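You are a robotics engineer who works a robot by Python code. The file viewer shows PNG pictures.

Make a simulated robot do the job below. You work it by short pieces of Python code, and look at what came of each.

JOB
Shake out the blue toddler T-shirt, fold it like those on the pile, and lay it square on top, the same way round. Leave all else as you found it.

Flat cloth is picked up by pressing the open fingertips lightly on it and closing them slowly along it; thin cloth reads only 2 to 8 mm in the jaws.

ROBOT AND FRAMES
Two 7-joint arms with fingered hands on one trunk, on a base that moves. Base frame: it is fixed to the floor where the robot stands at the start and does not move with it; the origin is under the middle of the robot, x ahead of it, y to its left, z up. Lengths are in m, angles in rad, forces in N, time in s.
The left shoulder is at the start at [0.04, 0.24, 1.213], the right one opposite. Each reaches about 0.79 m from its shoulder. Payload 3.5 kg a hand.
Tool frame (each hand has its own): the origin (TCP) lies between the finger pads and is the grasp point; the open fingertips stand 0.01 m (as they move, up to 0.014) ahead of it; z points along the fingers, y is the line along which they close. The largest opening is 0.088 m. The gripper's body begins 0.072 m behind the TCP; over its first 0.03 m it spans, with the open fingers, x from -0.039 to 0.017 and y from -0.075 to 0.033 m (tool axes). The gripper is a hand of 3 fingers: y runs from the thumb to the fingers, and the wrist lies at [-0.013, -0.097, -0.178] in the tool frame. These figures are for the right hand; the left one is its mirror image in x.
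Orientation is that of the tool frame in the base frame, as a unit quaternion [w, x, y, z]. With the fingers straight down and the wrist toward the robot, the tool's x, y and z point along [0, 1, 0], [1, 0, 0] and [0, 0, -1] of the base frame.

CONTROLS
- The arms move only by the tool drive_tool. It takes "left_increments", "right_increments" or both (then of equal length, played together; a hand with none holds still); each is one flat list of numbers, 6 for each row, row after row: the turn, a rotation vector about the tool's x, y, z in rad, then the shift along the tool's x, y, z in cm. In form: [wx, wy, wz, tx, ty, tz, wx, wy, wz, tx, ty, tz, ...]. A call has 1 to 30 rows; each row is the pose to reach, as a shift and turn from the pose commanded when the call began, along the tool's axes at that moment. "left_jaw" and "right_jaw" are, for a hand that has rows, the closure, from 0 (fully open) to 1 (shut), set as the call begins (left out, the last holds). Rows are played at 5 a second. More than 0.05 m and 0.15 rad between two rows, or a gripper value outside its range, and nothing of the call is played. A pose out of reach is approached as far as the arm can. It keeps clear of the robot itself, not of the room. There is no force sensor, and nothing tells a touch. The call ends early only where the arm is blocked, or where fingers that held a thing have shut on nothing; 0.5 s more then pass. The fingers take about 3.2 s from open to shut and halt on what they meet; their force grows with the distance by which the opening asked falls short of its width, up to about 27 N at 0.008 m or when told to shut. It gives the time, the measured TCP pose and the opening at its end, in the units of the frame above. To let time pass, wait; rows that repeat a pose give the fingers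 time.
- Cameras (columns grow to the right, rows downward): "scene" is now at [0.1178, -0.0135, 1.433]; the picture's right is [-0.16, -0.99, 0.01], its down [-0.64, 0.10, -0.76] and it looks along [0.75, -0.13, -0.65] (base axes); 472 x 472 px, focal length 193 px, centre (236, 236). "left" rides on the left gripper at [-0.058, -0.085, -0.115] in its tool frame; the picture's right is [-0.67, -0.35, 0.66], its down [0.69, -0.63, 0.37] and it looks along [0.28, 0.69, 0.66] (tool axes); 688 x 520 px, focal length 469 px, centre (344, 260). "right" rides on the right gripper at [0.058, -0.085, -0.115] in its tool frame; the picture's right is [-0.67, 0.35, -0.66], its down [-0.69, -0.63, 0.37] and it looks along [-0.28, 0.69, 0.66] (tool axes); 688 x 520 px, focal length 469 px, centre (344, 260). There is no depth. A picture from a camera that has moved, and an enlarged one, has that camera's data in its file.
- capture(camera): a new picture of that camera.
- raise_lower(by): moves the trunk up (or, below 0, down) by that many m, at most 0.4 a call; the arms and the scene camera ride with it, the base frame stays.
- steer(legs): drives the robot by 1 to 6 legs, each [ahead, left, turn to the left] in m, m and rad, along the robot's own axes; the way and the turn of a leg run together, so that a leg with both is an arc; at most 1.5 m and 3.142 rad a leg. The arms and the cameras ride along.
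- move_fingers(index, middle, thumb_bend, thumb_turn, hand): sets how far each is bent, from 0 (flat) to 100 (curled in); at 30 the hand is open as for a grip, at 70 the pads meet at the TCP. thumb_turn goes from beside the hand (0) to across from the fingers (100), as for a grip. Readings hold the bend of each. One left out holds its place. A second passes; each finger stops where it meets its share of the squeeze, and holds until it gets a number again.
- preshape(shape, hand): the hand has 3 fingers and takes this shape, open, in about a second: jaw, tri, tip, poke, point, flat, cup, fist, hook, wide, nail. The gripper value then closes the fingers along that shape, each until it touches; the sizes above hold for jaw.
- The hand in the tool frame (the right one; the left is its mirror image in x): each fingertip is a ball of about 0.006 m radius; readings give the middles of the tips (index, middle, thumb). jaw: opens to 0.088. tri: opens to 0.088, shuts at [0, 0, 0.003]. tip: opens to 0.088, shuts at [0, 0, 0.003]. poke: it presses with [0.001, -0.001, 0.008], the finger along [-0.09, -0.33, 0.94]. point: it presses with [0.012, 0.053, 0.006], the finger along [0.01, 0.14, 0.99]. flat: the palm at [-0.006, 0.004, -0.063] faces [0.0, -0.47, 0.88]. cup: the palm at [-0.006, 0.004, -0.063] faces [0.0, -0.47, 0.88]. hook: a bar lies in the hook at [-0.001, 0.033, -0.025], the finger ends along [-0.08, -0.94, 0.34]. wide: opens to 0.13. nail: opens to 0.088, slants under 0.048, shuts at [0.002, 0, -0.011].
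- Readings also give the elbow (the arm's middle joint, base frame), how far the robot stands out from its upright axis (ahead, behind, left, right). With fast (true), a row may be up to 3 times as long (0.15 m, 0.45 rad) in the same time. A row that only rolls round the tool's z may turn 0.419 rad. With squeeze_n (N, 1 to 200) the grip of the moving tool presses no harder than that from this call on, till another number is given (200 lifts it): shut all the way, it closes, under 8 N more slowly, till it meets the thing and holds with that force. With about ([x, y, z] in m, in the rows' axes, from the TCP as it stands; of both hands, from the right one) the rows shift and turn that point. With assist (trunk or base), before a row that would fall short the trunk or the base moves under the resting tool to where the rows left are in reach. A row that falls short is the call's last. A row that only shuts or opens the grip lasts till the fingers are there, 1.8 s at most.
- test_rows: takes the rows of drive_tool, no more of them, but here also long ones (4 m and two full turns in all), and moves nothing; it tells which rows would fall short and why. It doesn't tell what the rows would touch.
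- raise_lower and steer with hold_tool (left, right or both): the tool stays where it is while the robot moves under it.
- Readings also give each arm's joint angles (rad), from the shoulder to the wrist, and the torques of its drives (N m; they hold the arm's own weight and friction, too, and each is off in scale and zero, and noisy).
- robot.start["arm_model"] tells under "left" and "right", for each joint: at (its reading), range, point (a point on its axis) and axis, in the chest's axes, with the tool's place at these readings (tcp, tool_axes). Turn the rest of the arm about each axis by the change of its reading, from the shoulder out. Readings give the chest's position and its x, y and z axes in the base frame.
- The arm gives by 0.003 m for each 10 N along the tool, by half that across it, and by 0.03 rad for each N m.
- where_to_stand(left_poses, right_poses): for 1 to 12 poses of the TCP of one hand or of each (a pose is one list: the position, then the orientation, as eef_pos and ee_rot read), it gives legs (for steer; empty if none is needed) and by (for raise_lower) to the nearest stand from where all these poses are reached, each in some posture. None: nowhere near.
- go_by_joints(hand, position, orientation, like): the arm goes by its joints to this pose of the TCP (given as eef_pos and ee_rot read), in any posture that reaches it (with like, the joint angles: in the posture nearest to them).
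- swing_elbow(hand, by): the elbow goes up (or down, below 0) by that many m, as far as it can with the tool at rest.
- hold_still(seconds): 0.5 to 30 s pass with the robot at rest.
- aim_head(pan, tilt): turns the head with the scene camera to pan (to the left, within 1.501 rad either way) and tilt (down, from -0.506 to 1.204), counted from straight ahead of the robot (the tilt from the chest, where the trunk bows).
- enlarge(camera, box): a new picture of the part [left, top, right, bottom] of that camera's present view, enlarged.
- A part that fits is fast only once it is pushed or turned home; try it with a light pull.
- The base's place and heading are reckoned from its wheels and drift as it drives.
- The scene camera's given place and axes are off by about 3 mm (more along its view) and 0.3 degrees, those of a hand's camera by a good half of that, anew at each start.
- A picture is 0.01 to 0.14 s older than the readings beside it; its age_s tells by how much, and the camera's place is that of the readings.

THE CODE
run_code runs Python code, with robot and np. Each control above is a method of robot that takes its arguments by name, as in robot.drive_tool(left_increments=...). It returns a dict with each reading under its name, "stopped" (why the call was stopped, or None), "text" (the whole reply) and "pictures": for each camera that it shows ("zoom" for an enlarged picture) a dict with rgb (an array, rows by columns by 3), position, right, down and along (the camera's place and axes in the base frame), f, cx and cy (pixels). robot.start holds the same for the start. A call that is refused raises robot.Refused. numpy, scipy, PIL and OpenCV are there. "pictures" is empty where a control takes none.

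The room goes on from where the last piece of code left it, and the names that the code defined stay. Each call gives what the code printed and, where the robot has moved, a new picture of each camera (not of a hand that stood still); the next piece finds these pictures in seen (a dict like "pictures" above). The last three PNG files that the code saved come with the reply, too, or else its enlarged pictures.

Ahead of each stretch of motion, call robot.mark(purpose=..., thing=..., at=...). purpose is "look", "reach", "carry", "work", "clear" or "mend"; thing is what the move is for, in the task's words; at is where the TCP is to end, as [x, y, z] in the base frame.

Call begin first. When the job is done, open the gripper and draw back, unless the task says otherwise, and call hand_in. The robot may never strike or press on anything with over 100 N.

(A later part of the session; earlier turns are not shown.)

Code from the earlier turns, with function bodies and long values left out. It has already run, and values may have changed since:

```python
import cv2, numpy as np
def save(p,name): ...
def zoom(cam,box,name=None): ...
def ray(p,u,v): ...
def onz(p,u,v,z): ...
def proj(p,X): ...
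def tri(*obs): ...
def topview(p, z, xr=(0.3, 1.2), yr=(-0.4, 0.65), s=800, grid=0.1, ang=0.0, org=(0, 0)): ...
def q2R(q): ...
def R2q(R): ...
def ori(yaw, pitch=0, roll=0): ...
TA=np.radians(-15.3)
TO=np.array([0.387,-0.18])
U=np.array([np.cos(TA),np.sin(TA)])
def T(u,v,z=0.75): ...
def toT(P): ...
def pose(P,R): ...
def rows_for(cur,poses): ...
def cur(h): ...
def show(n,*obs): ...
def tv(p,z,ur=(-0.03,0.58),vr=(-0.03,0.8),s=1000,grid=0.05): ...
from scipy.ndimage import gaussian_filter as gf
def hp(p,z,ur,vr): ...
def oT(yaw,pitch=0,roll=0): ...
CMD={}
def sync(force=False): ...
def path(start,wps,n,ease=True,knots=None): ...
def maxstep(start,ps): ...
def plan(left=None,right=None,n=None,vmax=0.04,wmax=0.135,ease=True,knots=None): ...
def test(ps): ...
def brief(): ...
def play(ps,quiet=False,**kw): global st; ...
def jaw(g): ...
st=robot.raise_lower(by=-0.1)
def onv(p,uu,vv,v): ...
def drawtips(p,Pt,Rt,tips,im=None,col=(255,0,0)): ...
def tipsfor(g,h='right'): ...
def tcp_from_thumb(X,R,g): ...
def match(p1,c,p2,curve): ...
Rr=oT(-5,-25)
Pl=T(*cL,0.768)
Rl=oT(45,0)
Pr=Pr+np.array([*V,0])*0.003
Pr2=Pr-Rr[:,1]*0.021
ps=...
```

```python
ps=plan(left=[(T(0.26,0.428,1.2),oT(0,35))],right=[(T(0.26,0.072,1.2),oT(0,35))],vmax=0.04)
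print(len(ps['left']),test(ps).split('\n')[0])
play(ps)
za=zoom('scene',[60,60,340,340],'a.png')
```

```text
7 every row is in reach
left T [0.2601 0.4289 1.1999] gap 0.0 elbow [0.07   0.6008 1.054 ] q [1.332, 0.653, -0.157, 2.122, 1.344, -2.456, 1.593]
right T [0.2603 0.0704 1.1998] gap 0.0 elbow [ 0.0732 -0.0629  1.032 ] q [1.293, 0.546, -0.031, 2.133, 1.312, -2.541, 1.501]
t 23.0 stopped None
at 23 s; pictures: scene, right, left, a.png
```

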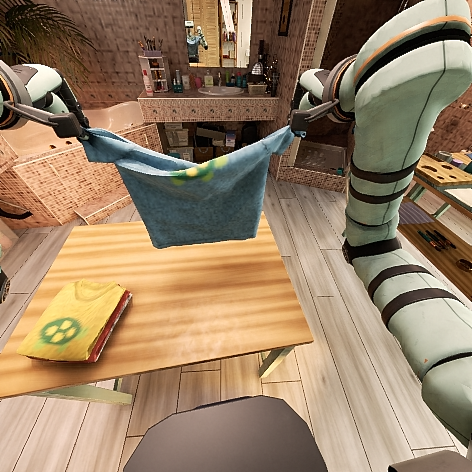

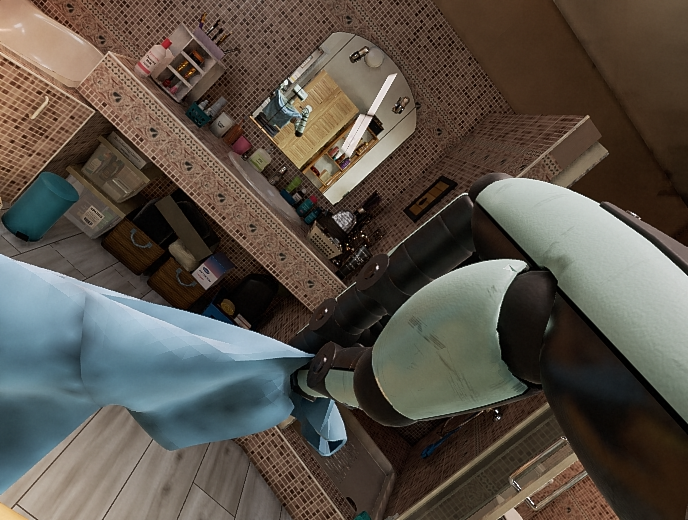

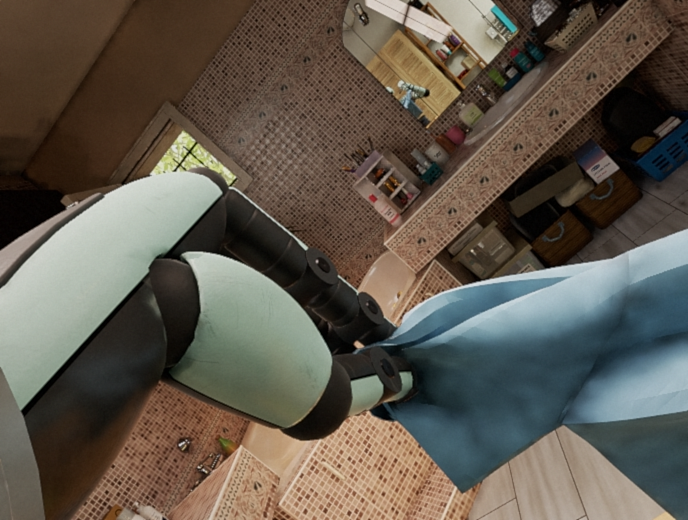

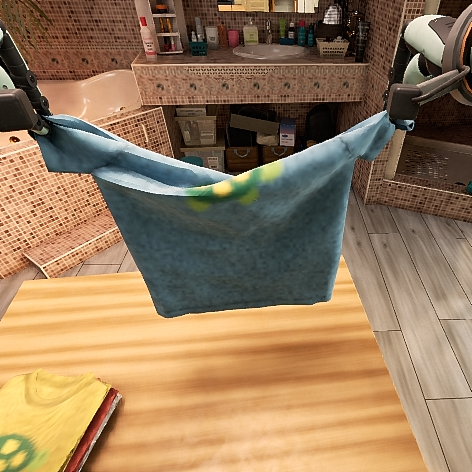

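```python
def onu(p,uu,vv,u):
    o,d=ray(p,uu,vv); n=np.array([*U,0]); t=(u-toT(o)[0])/(d@n); return o+t*d
for nm,c in dict(hemL=(159,315),hemR=(331,299),pitL=(93,174),pitR=(354,160),gripL=(45,122),gripR=(388,113),mid=(225,182),slvL=(48,170),slvR=(372,160)).items():
    print(nm,toT(onu(za,*c,0.26)),toT(onu(za,*c,0.24)))
S5=dict(seen)
show('pitL',(za,93,174),(S5['left'],562,425))
show('slvL',(za,48,170),(S5['left'],462,491))
show('slvR',(za,372,160),(S5['right'],168,450))
show('pitR',(za,354,160),(S5['right'],110,404))
zoom('scene',[75,110,195,230],'a.png');zoom('scene',[190,100,310,220],'b.png');zoom('right',[250,80,330,140],'c.png')
```

```text
hemL [0.26   0.4002 0.8947] [0.24   0.3918 0.917 ]
hemR [0.26   0.1085 0.8927] [0.24   0.1157 0.9151]
pitL [0.26   0.4056 1.1374] [0.24   0.3969 1.1468]
pitR [0.26   0.1073 1.1411] [0.24   0.1145 1.1503]
gripL [0.26   0.4279 1.1913] [0.24   0.4181 1.1978]
gripR [0.26   0.0766 1.1927] [0.24   0.0854 1.1991]
mid [0.26   0.2642 1.1208] [0.24   0.2631 1.131 ]
slvL [0.26   0.4481 1.1439] [0.24   0.4372 1.1529]
slvR [0.26   0.0842 1.1402] [0.24   0.0927 1.1495]
pitL [0.7368 0.1416 1.1407] T [0.2526 0.4026 1.1407] [0.0002 0.0002]
slvL [0.733  0.1776 1.1533] T [0.2394 0.4362 1.1533] [0.0006 0.0006]
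slvR [ 0.656  -0.1672  1.1412] T [0.2561 0.0833 1.1412] [0.0024 0.0024]
pitR [ 0.6638 -0.1455  1.1409] T [0.2579 0.1063 1.1409] [0.0018 0.0018]
at 24 s; pictures: a.png, b.png, c.png
```

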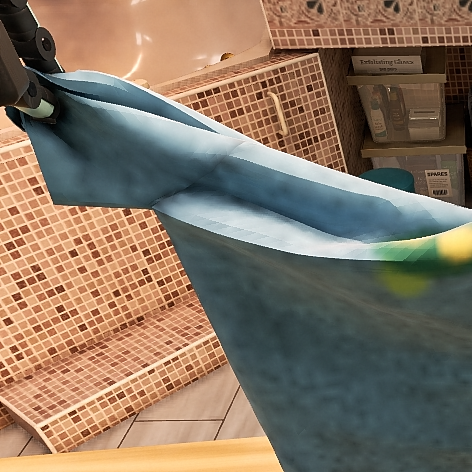

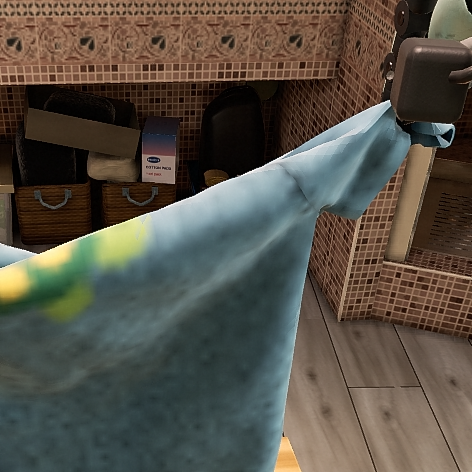

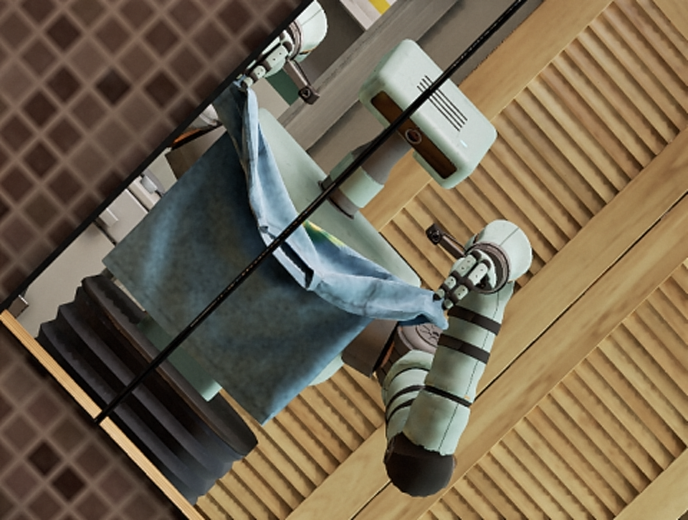

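```python
ps=plan(left=[(T(0.26,0.448,1.2),oT(0,35))],right=[(T(0.26,0.052,1.2),oT(0,35))],n=3)
play(ps)
print(st['left_joint torques'],st['right_joint torques'])
za=zoom('scene',[50,50,340,340],'a.png');zoom('right',[250,80,330,140],'c.png');
```

```text
left T [0.2609 0.4486 1.2004] gap 0.0 elbow [0.0631 0.6144 1.051 ] q [1.3, 0.688, -0.108, 2.126, 1.351, -2.412, 1.536]
right T [0.2604 0.0507 1.2001] gap 0.0 elbow [ 0.0677 -0.0769  1.03  ] q [1.267, 0.583, 0.017, 2.136, 1.328, -2.505, 1.449]
t 25.0 stopped None
[12.77, 4.86, 2.74, 0.02, -0.37, -0.1, 0.08] [10.97, 4.84, 3.02, 0.41, -0.32, -0.21, 0.0]
at 25 s; pictures: scene, right, left, a.png, c.png
```

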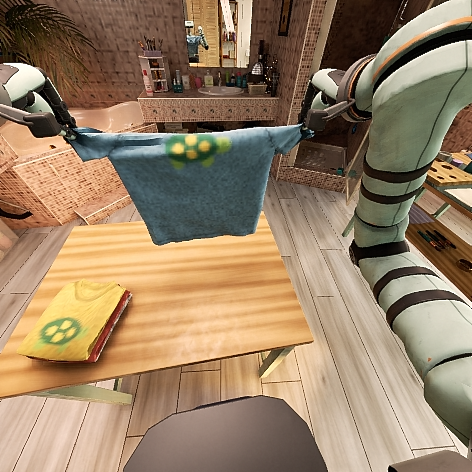

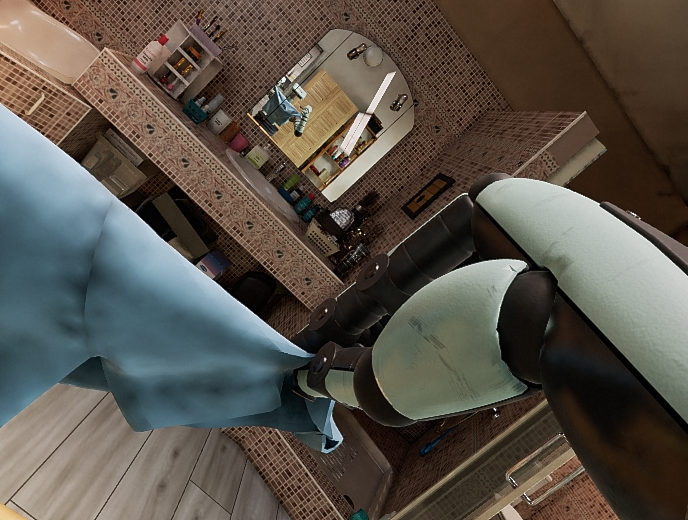

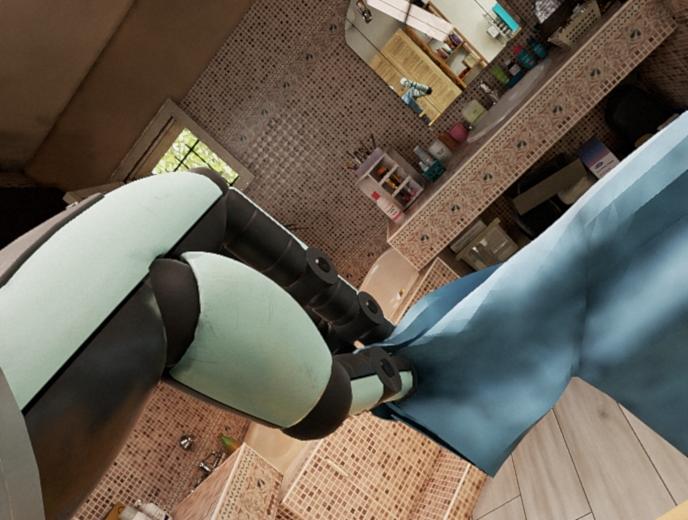

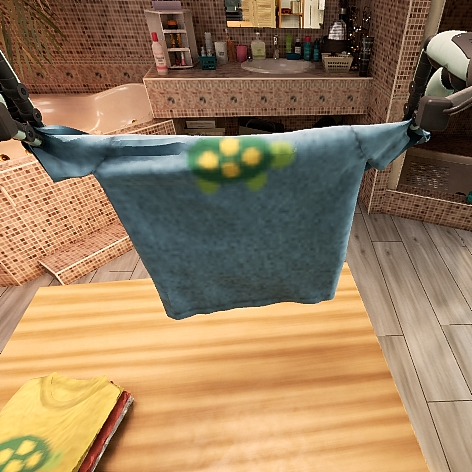

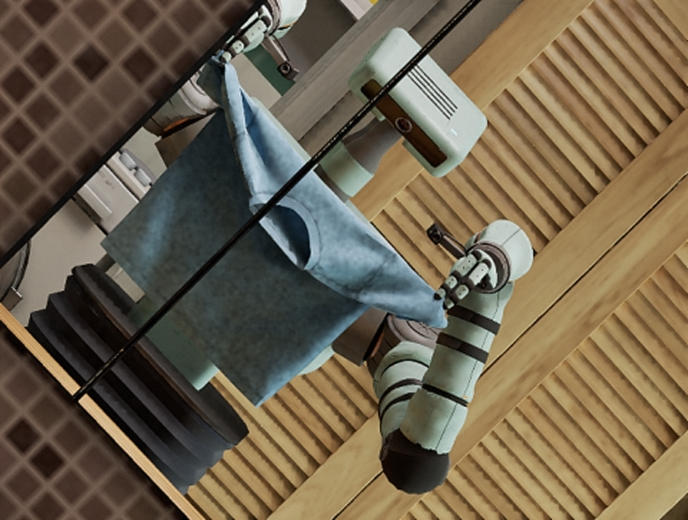

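```python
robot.mark(purpose="work",thing="blue toddler T-shirt, shake out",at=[float(v) for v in T(0.30,0.054,1.2)])
seq=[(0.0,0.05,40),(0.0,0.05,40),(0.03,-0.07,30),(0.03,-0.07,30),(0.01,0.05,40),(0.01,0.05,40),(0.04,-0.07,30),(0.04,-0.07,30),(0.02,0.05,40),(0.02,0.05,40),(0.05,-0.07,30),(0.05,-0.07,30),(0.05,-0.06,30),(0.05,-0.06,30)]
ps={'left':[(T(0.26+du,0.446,1.2+dz),oT(0,p)) for du,dz,p in seq],'right':[(T(0.26+du,0.054,1.2+dz),oT(0,p)) for du,dz,p in seq]}
print(test(ps).split('\n')[0])
play(ps,fast=True)
za=zoom('scene',[50,70,340,360],'a.png')
```

```text
every row is in reach
left T [0.3098 0.4462 1.1401] gap 0.0 elbow [0.0529 0.6137 1.019 ] q [1.194, 0.656, -0.173, 1.993, 1.119, -2.128, 1.34]
right T [0.3113 0.053  1.1389] gap 0.0 elbow [ 0.054  -0.0837  1.002 ] q [1.159, 0.583, -0.066, 1.993, 1.087, -2.173, 1.243]
t 29.3 stopped None
at 30 s; pictures: scene, right, left, a.png
```

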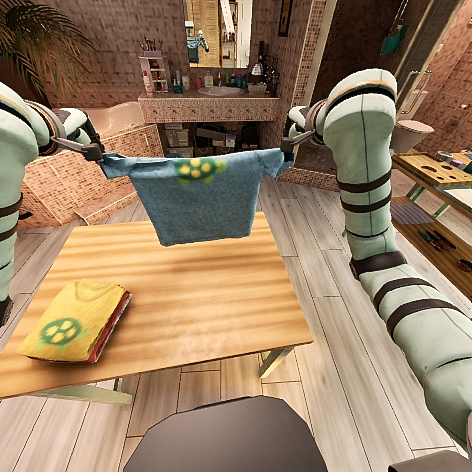

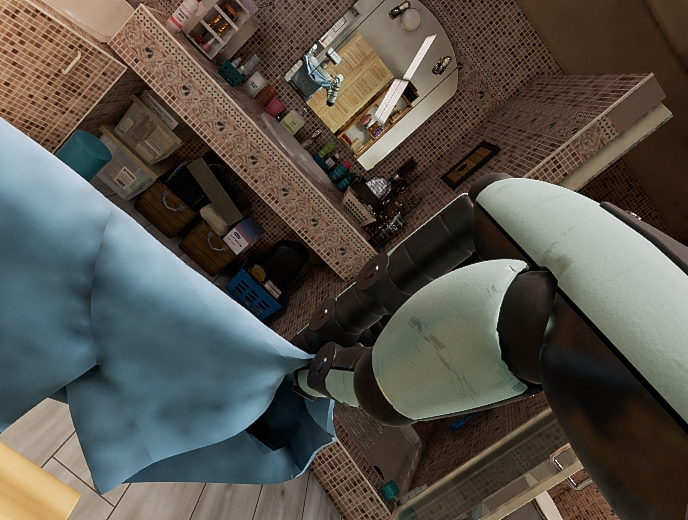

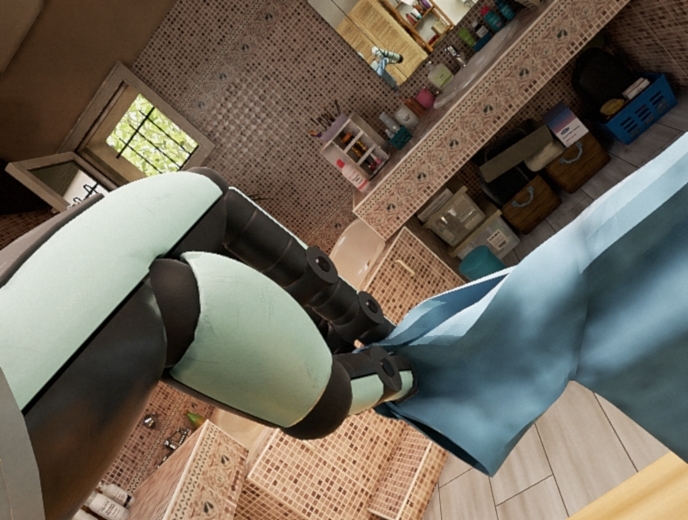

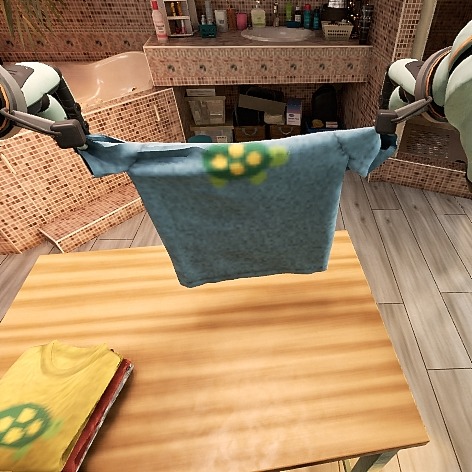

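```python
vc=0.24;hs=0.196
def both(wps): return dict(left=[(T(u,vc+hs,z),oT(0,p)) for u,z,p in wps],right=[(T(u,vc-hs,z),oT(0,p)) for u,z,p in wps])
ps1=plan(**both([(0.42,1.12,30),(0.465,1.075,30)]),vmax=0.035)
sv=dict(CMD)
for h in ps1: CMD[h]=ps1[h][-1]
ps2=plan(**both([(0.435,1.04,30),(0.28,0.905,30),(0.15,0.80,30),(0.115,0.785,30)]),vmax=0.035)
CMD.update(sv)
ps={h:ps1[h]+ps2[h] for h in ps1}
print(len(ps['left']),test(ps))
```

```text
23 every row is in reach
left fingertips at the last pose, as now bent (base frame): [[0.611, 0.205, 0.784], [0.613, 0.219, 0.781], [0.602, 0.21, 0.778]]
right fingertips at the last pose, as now bent (base frame): [[0.51, -0.163, 0.783], [0.509, -0.178, 0.784], [0.505, -0.168, 0.78]]
at 33 s; pictures: scene
```

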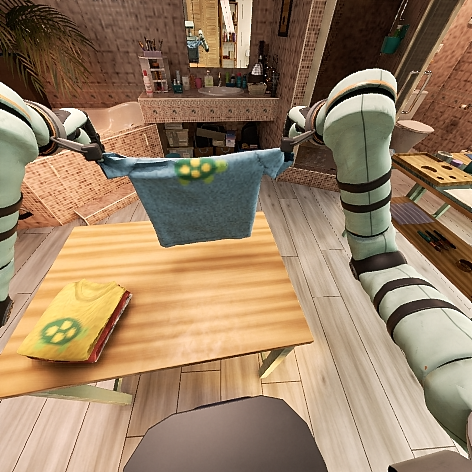

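```python
robot.mark(purpose="carry",thing="blue toddler T-shirt, lay flat face down",at=[float(v) for v in T(0.115,vc-hs,0.785)])
play(ps)
def look(name='a.png',z=0.762,box=(85,200,325,410)):
    global zz_
    zz_=zoom('scene',box)
    save(tv(zz_,z,(-0.05,0.55),(-0.05,0.55),1400),name)
look();save(zz_,'b.png')
```

```text
left T [0.1144 0.4349 0.786 ] gap 0.0 elbow [-0.2418  0.6679  0.855 ] q [0.035, 0.658, -0.648, 2.37, -0.194, -1.29, 1.419]
right T [0.1148 0.0439 0.7852] gap 0.0 elbow [-0.2881 -0.1369  0.852 ] q [-0.127, 0.574, -0.419, 2.375, -0.14, -1.072, 1.157]
t 38.2 stopped None
at 38 s; pictures: scene, right, left, a.png, b.png
```

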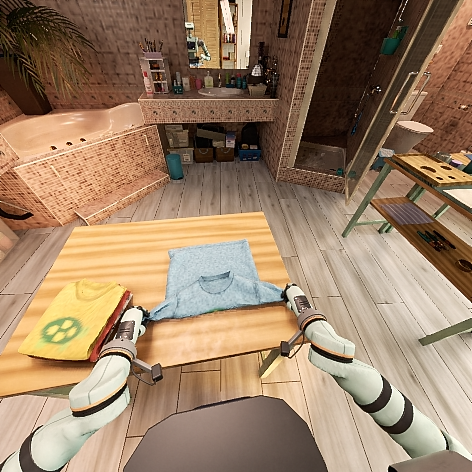

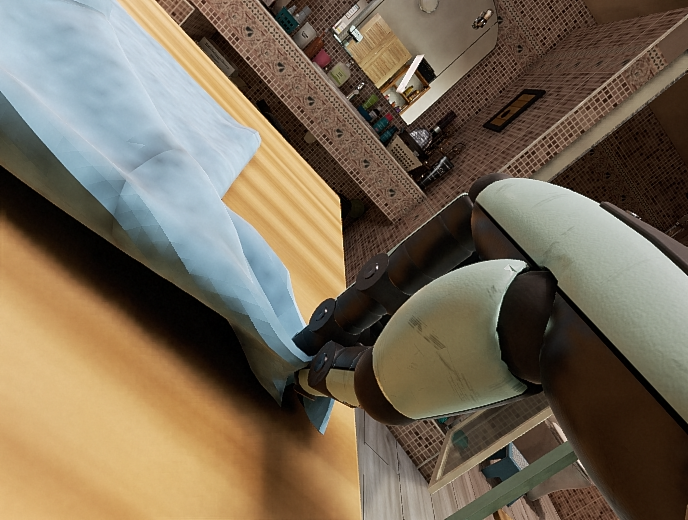

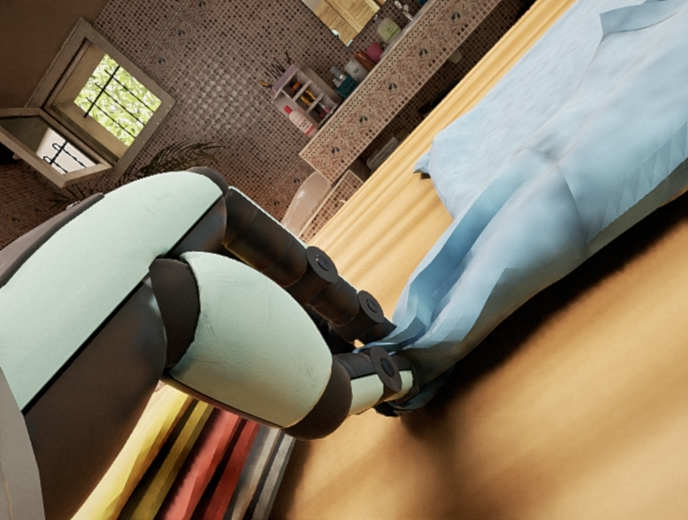

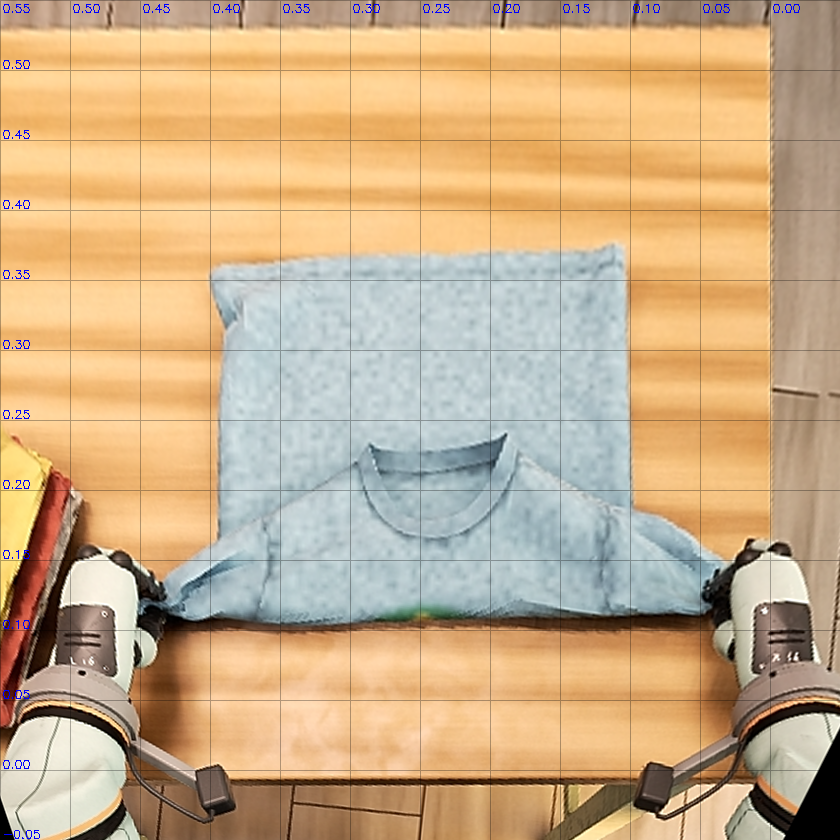

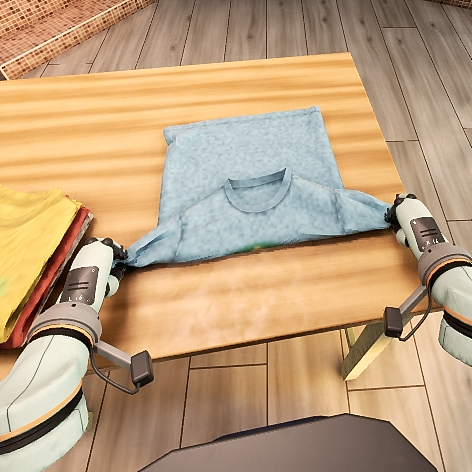

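```python
S6=dict(seen)
zn=zoom('scene',[170,250,260,340],'a.png')
zk=zoom('scene',[150,230,210,290],'b.png')
zl6=zoom('left',[400,0,688,218],'c.png')
```

```text
at 42 s; pictures: a.png, b.png, c.png
```

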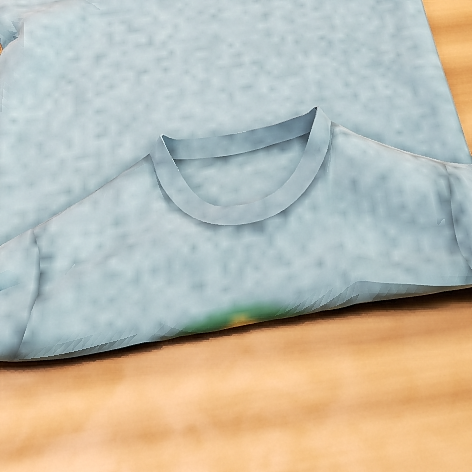

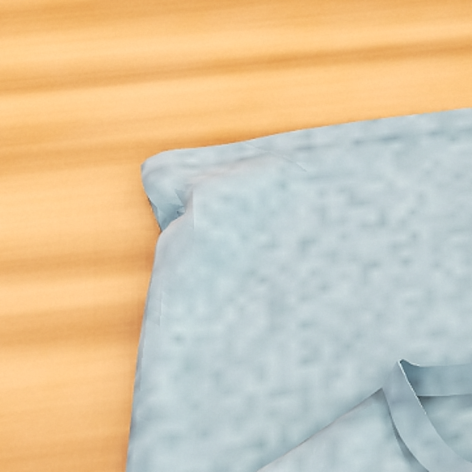

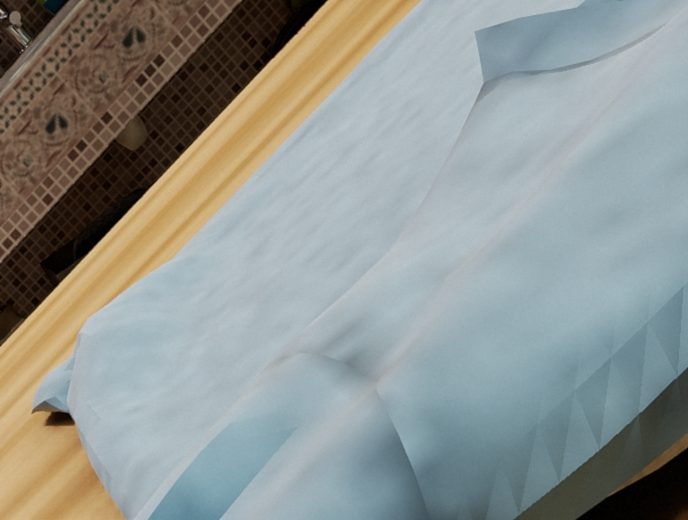

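```python
show('neckL',(zn,162,135),(zl6,476,31))
show('neckL base',(zn,150,153),(zl6,484,82))
show('shoulderL',(zn,33,227),(zl6,300,352))
show('kink',(zk,195,195),(zl6,88,320))
show('corner',(zk,143,168),(zl6,33,411))
zr6=zoom('right',[0,0,320,242],'a.png')
for nm,c in dict(neckR=(316,107),backmid=(240,132),backlow=(243,152),frontin=(238,207),frontout=(238,225),shR=(445,162)).items(): print(nm,toT(onz(zn,*c,0.78)))
```

```text
neckL [0.675  0.0363 0.7813] T [0.2207 0.2846 0.7813] [0.0004 0.0004]
neckL base [0.6691 0.0458 0.7757] T [0.2125 0.2923 0.7757] [0.0008 0.0008]
shoulderL [0.6457 0.1174 0.7786] T [0.1711 0.3551 0.7786] [0.0039 0.0039]
kink [0.792  0.0917 0.7781] T [0.3189 0.369  0.7781] [0.0024 0.0024]
corner [0.8302 0.1119 0.7636] T [0.3505 0.3985 0.7636] [0.0006 0.0006]
neckR [0.2287 0.19   0.78  ]
backmid [0.2173 0.2382 0.78  ]
backlow [0.2033 0.2377 0.78  ]
frontin [0.1678 0.2437 0.78  ]
frontout [0.1567 0.2447 0.78  ]
shR [0.1796 0.1189 0.78  ]
at 45 s; pictures: a.png
```

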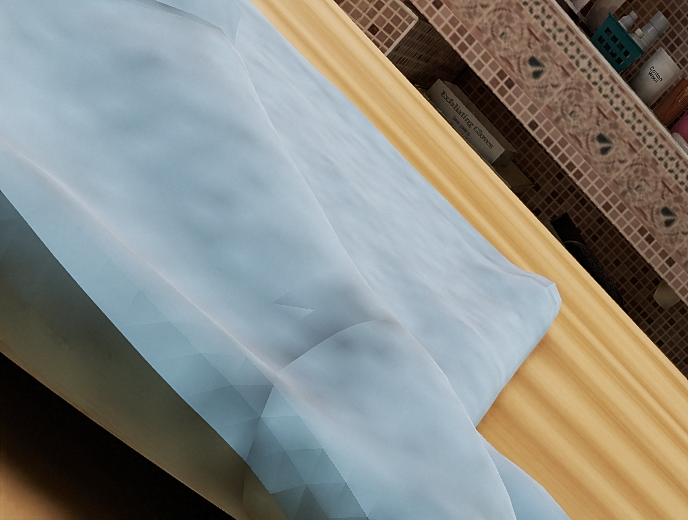

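```python
def t1(**kw): return test({h:w for h,w in kw.items()}).split('\n')[0]
for p in (20,0,-15,-28):
    for y in (0,30):
        print('flip',p,y,t1(right=[(T(0.2,0.24,0.78),oT(y,-10)),(T(0.11,0.24,0.86),oT(y,p/2)),(T(0.0,0.24,0.78),oT(y,p))]))
for y in (90,70,50):
    print('R far-left hem',y,t1(right=[(T(0.2,0.2,0.85),oT(y/2,0)),(T(0.34,0.39,0.77),oT(y,0))]))
    print('L far-right hem',y,t1(left=[(T(0.2,0.3,0.85),oT(-y/2,0)),(T(0.35,0.11,0.77),oT(-y,0))]))
for y in (-90,-70,-50):
    print('L sleeve',y,t1(left=[(T(0.12,0.44,0.85),oT(y,0)),(T(0.12,0.44,0.77),oT(y,0)),(T(0.12,0.22,0.78),oT(y,0))]))
for p in (70,50,30,0):
    print('shoulders',p,t1(left=[(T(0.02,0.32,0.77),oT(-30,p))],right=[(T(0.02,0.17,0.77),oT(30,p))]))
```

```text
flip 20 0 every row is in reach
flip 20 30 every row is in reach
flip 0 0 every row is in reach
flip 0 30 every row is in reach
flip -15 0 every row is in reach
flip -15 30 every row is in reach
flip -28 0 every row is in reach
flip -28 30 every row is in reach
R far-left hem 90 right hand would fall short: row 2 (row 2: the arm is stretched; short by 0.043 m and 0.14 rad; the last pose is in reach with the trunk moved by -0.15 m; with assist the robot looks for a place from which the rows are in reach)
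L far-right hem 90 left hand would fall short: row 2 (row 2: the arm is stretched; short by 0.057 m and 0.192 rad; the last pose is in reach with the trunk moved by -0.15 m; with assist the robot looks for a place from which the rows are in reach)
R far-left hem 70 right hand would fall short: row 2 (row 2: the arm is stretched; short by 0.02 m and 0.052 rad; the last pose is in reach with the trunk moved by -0.1 m; with assist the robot looks for a place from which the rows are in reach)
L far-right hem 70 left hand would fall short: row 2 (row 2: the arm is stretched; short by 0.035 m and 0.087 rad; the last pose is in reach with the trunk moved by -0.15 m; with assist the robot looks for a place from which the rows are in reach)
R far-left hem 50 every row is in reach
L far-right hem 50 left hand would fall short: row 2 (row 2: the arm is stretched; short by 0.018 m and 0.035 rad; the last pose is in reach with the trunk moved by -0.1 m; with assist the robot looks for a place from which the rows are in reach)
L sleeve -90 every row is in reach
L sleeve -70 every row is in reach
L sleeve -50 every row is in reach
shoulders 70 left hand would fall short: row 1 (row 1: the arm would meet the robot's body; short by 0.006 m and 0.035 rad; the last pose is in reach with the trunk moved by -0.05 m; with assist the robot looks for a place from which the rows are in reach)
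shoulders 50 every row is in reach
shoulders 30 every row is in reach
shoulders 0 every row is in reach
at 45 s; pictures: scene
```

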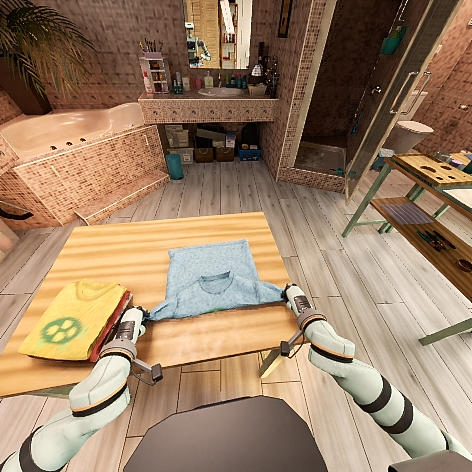

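```python
robot.mark(purpose="reach",thing="blue toddler T-shirt, collar",at=[float(v) for v in T(0.212,0.238,0.778)])
p0=CMD['right']
ps=plan(right=[(T(0.108,0.034,0.805),oT(0,25)),(T(0.13,0.08,0.845),oT(3,12)),(T(0.21,0.238,0.815),oT(5,-10))],vmax=0.035)
ps['right']=[p0]*4+ps['right']
print(test(ps).split('\n')[0])
play(ps,right_jaw=jaw(0.04))
look()
```

```text
every row is in reach
left T [0.1136 0.4356 0.7858] gap 0.0 elbow [-0.2428  0.6676  0.855 ] q [0.031, 0.658, -0.648, 2.375, -0.195, -1.292, 1.419]
right T [0.2092 0.2391 0.8156] gap 0.0395 elbow [-0.0443  0.0636  0.86  ] q [0.747, -0.023, -0.38, 1.745, 0.819, -2.293, 1.346]
t 49.4 stopped None
at 49 s; pictures: scene, right, a.png
```

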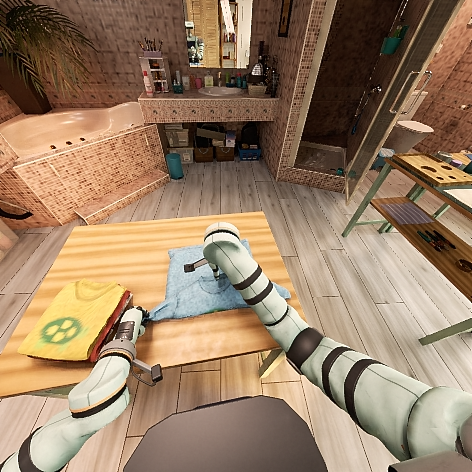

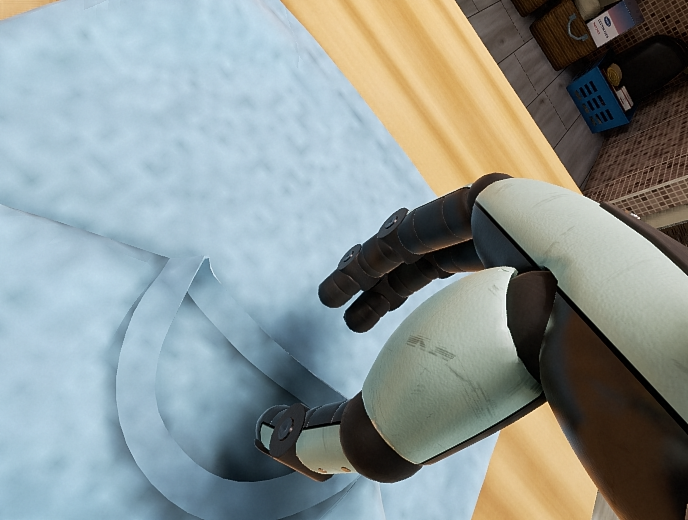

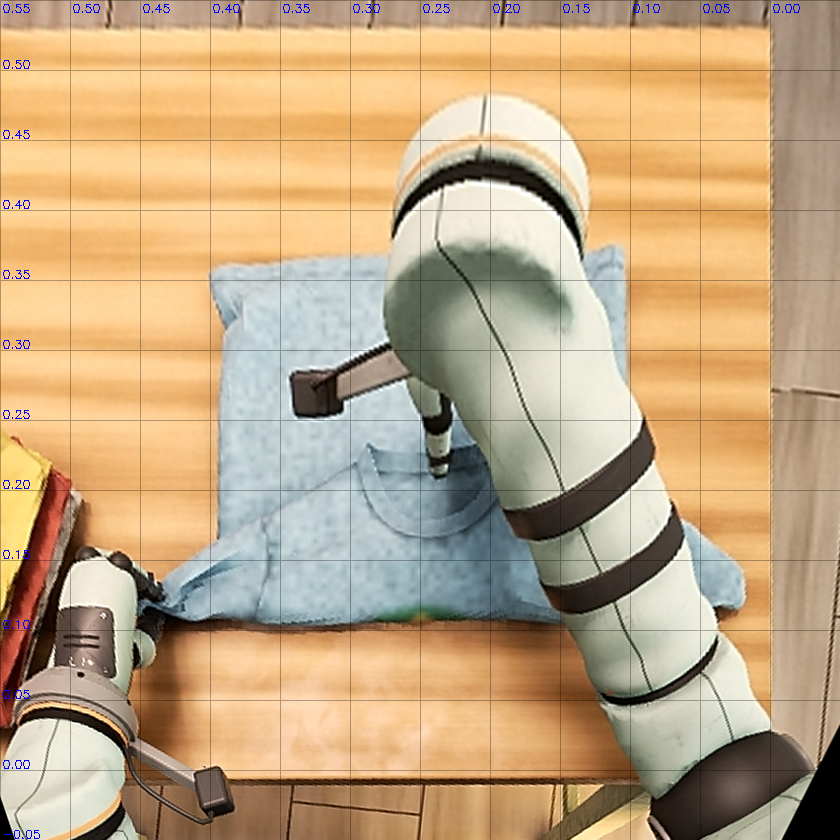

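```python
S7=dict(seen)
zr7=zoom('right',[100,220,400,447],'a.png')
show('neckL',(S7['right'],206,257),(zl6,476,31))
show('neckL',(S7['right'],206,257),(zn,162,135))
back=[(162,135),(172,139),(200,137),(240,132),(275,123),(305,114),(316,107)]
for c in [(240,312),(270,340),(300,364),(335,390)]:
    X,e,q=match(S7['right'],c,zn,back);print('back edge',toT(X),round(e,4),q)
back2=[(172,158),(200,159),(243,152),(280,141),(310,131)]
for c in [(215,322),(250,358),(290,392)]:
    X,e,q=match(S7['right'],c,zn,back2);print('back low',toT(X),round(e,4),q)
for ur,vr in [((0.24,0.32),(0.2,0.3)),((0.165,0.2),(0.235,0.275))]:
    zz=np.arange(0.755,0.79,0.001);cs=[np.corrcoef(hp(zn,z,ur,vr).ravel(),hp(S7['right'],z,ur,vr).ravel())[0,1] for z in zz]
    print(zz[np.argmax(cs)],max(cs))
```

```text
neckL [0.6716 0.0373 0.7819] T [0.2172 0.2847 0.7819] [0.0008 0.0008]
neckL [0.6641 0.0388 0.7985] T [0.2096 0.2841 0.7985] [0.0007 0.0007]
back edge [0.2012 0.2652 0.8059] 0.0001 [193.5385 137.4615]
back edge [0.2049 0.2498 0.7997] 0.0 [220.5128 134.4359]
back edge [0.2097 0.2335 0.7934] 0.0 [248.0769 129.9231]
back edge [0.2135 0.2152 0.7919] 0.0 [278.0769 122.0769]
back low [0.2041 0.2639 0.7769] 0.0 [199.2821 158.9744]
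back low [0.2029 0.2456 0.78  ] 0.0 [229.7692 154.1538]
back low [0.2034 0.2261 0.7835] 0.0 [261.9744 146.359 ]
0.757 0.1287239817995419
0.784 0.6715879429389198
at 49 s; pictures: a.png
```

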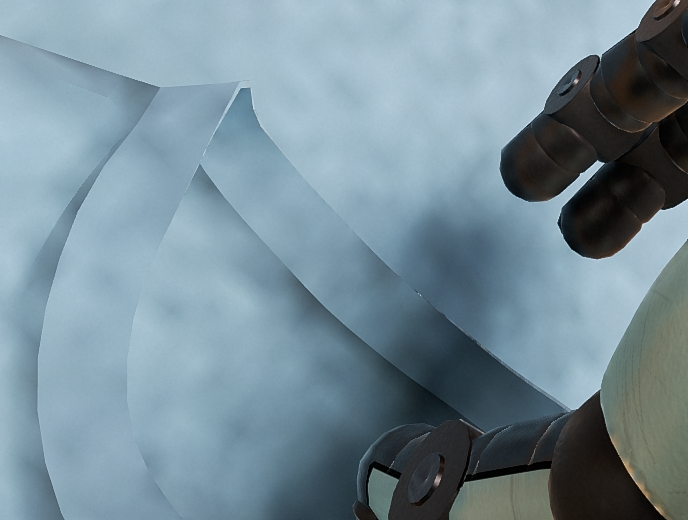

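```python
sh=[(484,82),(465,125),(430,190),(395,245),(350,290),(310,328),(280,358)]
for c in [(169,258),(130,245),(80,229),(30,214),(2,205)]:
    X,e,q=match(S7['right'],c,zl6,sh);print('shoulder',toT(X),round(e,4),q)
def hp2(p,z,ur,vr):
    im=topview(p,z,ur,vr,2000,0,TA,TO).astype(float).mean(-1)
    a=gf(im,2)-gf(im,8);return a[12:-12,12:-12]
def height(p1,p2,ur,vr,zr_=(0.755,0.80)):
    zz=np.arange(*zr_,0.0005);cs=[np.corrcoef(hp2(p1,z,ur,vr).ravel(),hp2(p2,z,ur,vr).ravel())[0,1] for z in zz]
    return round(zz[np.argmax(cs)],4),round(max(cs),2)
print('body',height(zl6,S7['right'],(0.25,0.31),(0.27,0.33)))
print('body',height(zr6,S7['right'],(0.27,0.34),(0.15,0.22)))
print('flap',height(zl6,S7['right'],(0.15,0.19),(0.30,0.335)))
print('body scene',height(zn,S7['right'],(0.26,0.34),(0.2,0.3),(0.74,0.80)))
show('hemR',(zr6,558,287),(S7['right'],280,2))
```

```text
shoulder [0.2087 0.2926 0.7764] 0.0004 [484.  82.]
shoulder [0.2024 0.3042 0.7742] 0.0 [456.9231 140.    ]
shoulder [0.1944 0.3183 0.7728] 0.0 [418.3333 208.3333]
shoulder [0.1864 0.3305 0.7735] 0.0 [377.6923 262.3077]
shoulder [0.1821 0.3368 0.7749] 0.0 [353.4615 286.5385]
body (np.float64(0.7615), np.float64(0.73))
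body (np.float64(0.769), np.float64(0.09))
flap (np.float64(0.769), np.float64(0.29))
body scene (np.float64(0.7535), np.float64(0.09))
hemR [ 0.6282 -0.0309  0.8509] T [0.1933 0.2075 0.8509] [0.1112 0.1112]
at 49 s; pictures: none, as the robot has not moved
```

```python
print(toT(onz(zn,331,121,0.776)),toT(onz(zn,150,153,0.776)))
Rr=oT(-15,-2)
Pr=tcp_from_thumb(T(0.183,0.188,0.7735),Rr,0.0395)
print(toT(Pr),[toT(Pr+Rr@np.array(t)) for t in st['right_fingertips']])
ps=plan(right=[(Pr+[0,0,0.018],Rr),(Pr,Rr)],n=6)
play(ps)
zoom('right',[150,220,450,520],'a.png');
```

```text
[0.2199 0.1818 0.776 ] [0.2128 0.2929 0.776 ]
[0.208  0.1813 0.7766] [array([0.2337, 0.1802, 0.7714]), array([0.231 , 0.1655, 0.7724]), array([0.1827, 0.1881, 0.7743])]
left T [0.1139 0.4354 0.7858] gap 0.0 elbow [-0.2428  0.6676  0.855 ] q [0.031, 0.658, -0.648, 2.374, -0.195, -1.29, 1.419]
right T [0.2067 0.1826 0.7769] gap 0.0395 elbow [-0.056  -0.0112  0.85  ] q [0.661, 0.229, -0.586, 1.85, 0.71, -2.189, 1.759]
t 50.9 stopped None
at 51 s; pictures: scene, right, a.png
```

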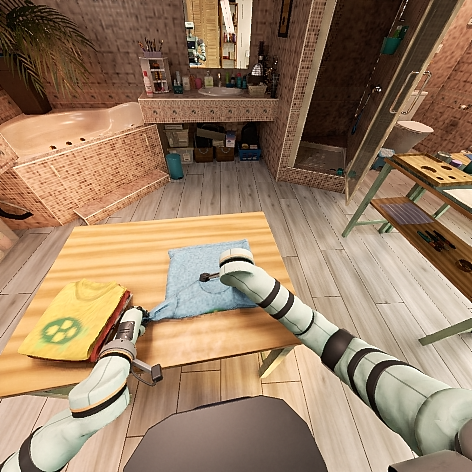

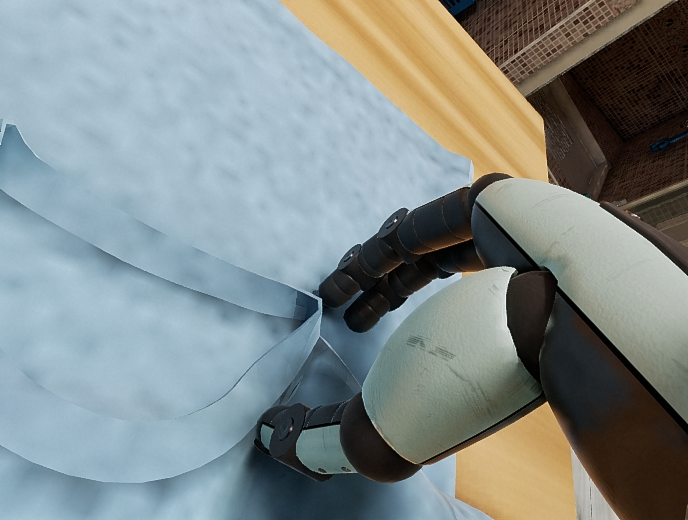

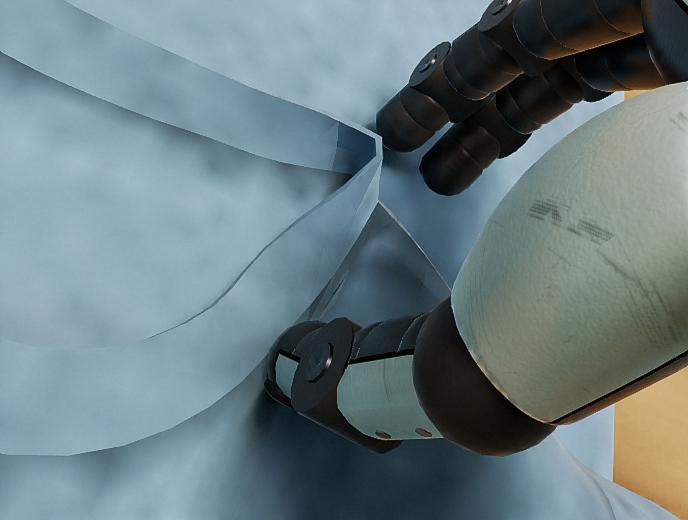

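```python
robot.mark(purpose="work",thing="blue toddler T-shirt, turn the flopped shoulder part flat",at=[float(v) for v in T(-0.008,0.18,0.775)])
Pr2=Pr-Rr[:,1]*0.015+[0,0,0.001]
ps=plan(right=[(Pr2,Rr)],n=7,ease=False)
ps['right']+=[ps['right'][-1]]*2
ps['right']+=path((Pr2,Rr),[(T(0.18,0.185,0.805),oT(-10,0))],3)
play(ps,right_jaw=1)
print(st['right_fingertips'])
```

```text
left T [0.1137 0.4354 0.7857] gap 0.0 elbow [-0.2428  0.6676  0.855 ] q [0.031, 0.658, -0.648, 2.374, -0.195, -1.29, 1.419]
right T [0.1792 0.1857 0.8059] gap 0.0 elbow [-0.0724 -0.0084  0.841 ] q [0.606, 0.206, -0.571, 2.019, 0.742, -2.309, 1.723]
t 53.9 stopped None
[[0.0043, -0.0033, 0.0017], [-0.0087, 0.0014, 0.0028], [-0.0016, -0.0001, 0.0013]]
at 54 s; pictures: scene, right
```

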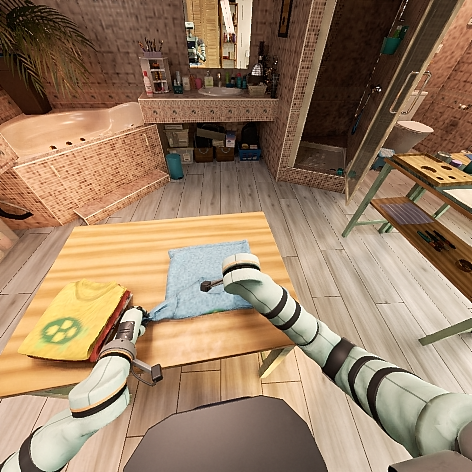

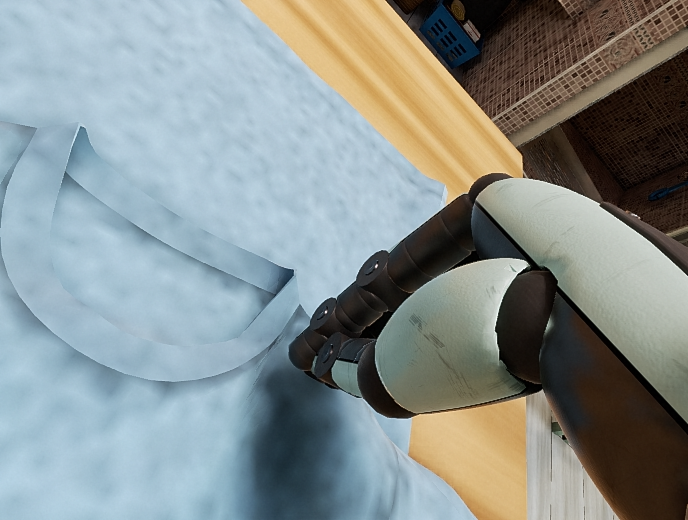

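```python
S8=dict(seen)
for nm,c in dict(neckL=(80,123),neckR=(296,270),baseR=(299,305),baseL=(37,127),front=(110,370)).items(): print(nm,toT(onz(S8['right'],*c,0.779)))
show('neckL',(S8['right'],80,123),(zl6,476,31))
show('neckL',(S8['right'],80,123),(S7['right'],206,257))
for ur,vr in [((0.25,0.32),(0.2,0.27)),((0.28,0.35),(0.15,0.22)),((0.17,0.2),(0.225,0.265))]:
    print(height(S8['right'],S7['right'],ur,vr,(0.745,0.79)))
look('a.png')
zoom('left',[400,0,688,218],'b.png');zoom('right',[180,230,480,457],'c.png');
```

```text
neckL [0.217  0.2844 0.779 ]
neckR [0.2204 0.1925 0.779 ]
baseR [0.2069 0.1856 0.779 ]
baseL [0.2059 0.2916 0.779 ]
front [0.1514 0.2346 0.779 ]
neckL [0.6704 0.0379 0.7817] T [0.2159 0.285  0.7817] [0.0012 0.0012]
neckL [0.6724 0.0366 0.7781] T [0.2181 0.2842 0.7781] [0.0006 0.0006]
(np.float64(0.7465), np.float64(0.17))
(np.float64(0.746), np.float64(0.01))
(np.float64(0.7575), np.float64(0.83))
at 54 s; pictures: a.png, b.png, c.png
```

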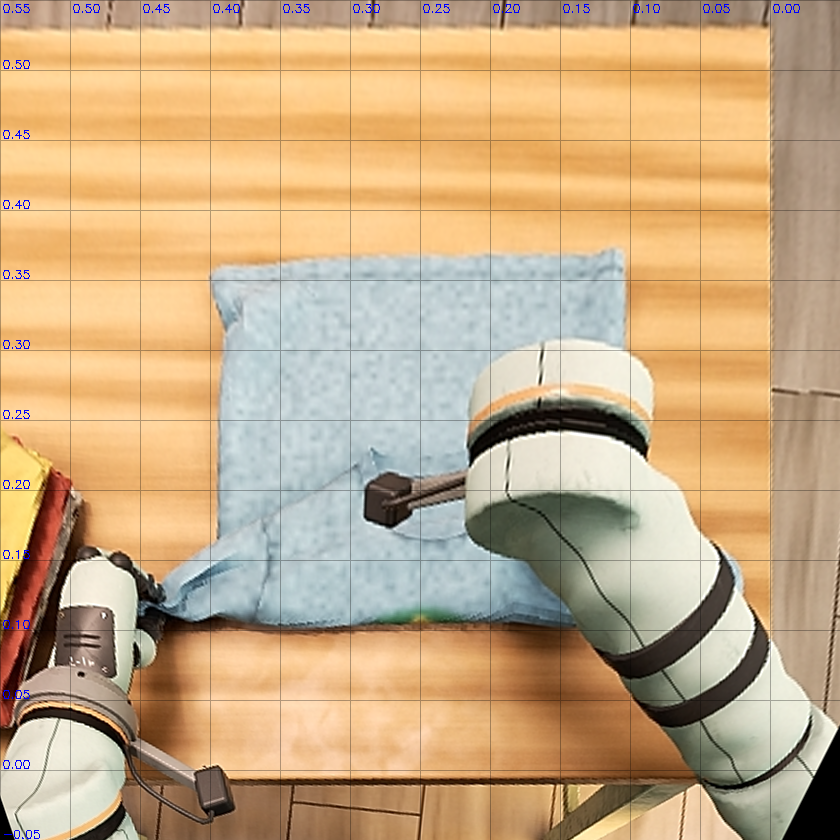

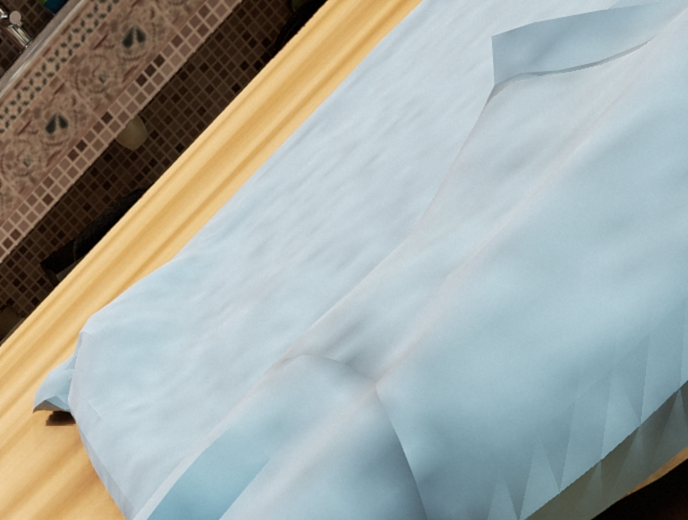

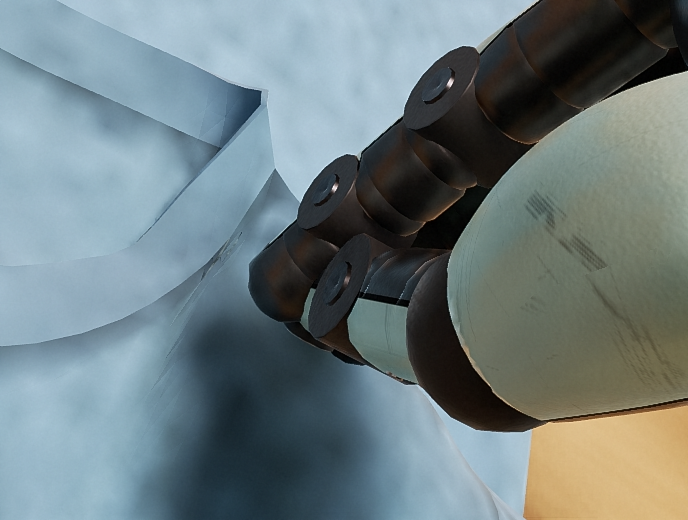

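```python
robot.mark(purpose="mend",thing="blue toddler T-shirt, take both hem corners to drop the flopped shoulders flat",at=[float(v) for v in T(0.354,0.13,0.769)])
ps=plan(left=[(T(0.108,0.442,0.81),oT(0,25)),(T(0.16,0.43,0.85),oT(0,15)),(T(0.344,0.372,0.81),oT(0,0))],right=[(T(0.2,0.18,0.825),oT(-8,0)),(T(0.354,0.132,0.81),oT(0,0))],vmax=0.035)
n=len(ps['left'])
ps['left']=[CMD['left']]*4+ps['left']
ps['right']=path(CMD['right'],[(T(0.2,0.18,0.825),oT(-8,0)),(T(0.354,0.132,0.81),oT(0,0))],n+4)
print(test(ps).split('\n')[0])
play(ps,left_jaw=jaw(0.048),right_jaw=jaw(0.048))
look()
```

```text
every row is in reach
left T [0.3441 0.3716 0.8103] gap 0.0479 elbow [0.0115 0.534  0.908 ] q [0.925, 0.307, -0.393, 1.426, 0.735, -1.686, 1.103]
right T [0.3535 0.1322 0.8096] gap 0.0479 elbow [ 0.0242 -0.0431  0.928 ] q [0.974, 0.412, -0.501, 1.391, 0.826, -1.62, 1.154]
t 58.0 stopped None
at 58 s; pictures: scene, right, left, a.png
```

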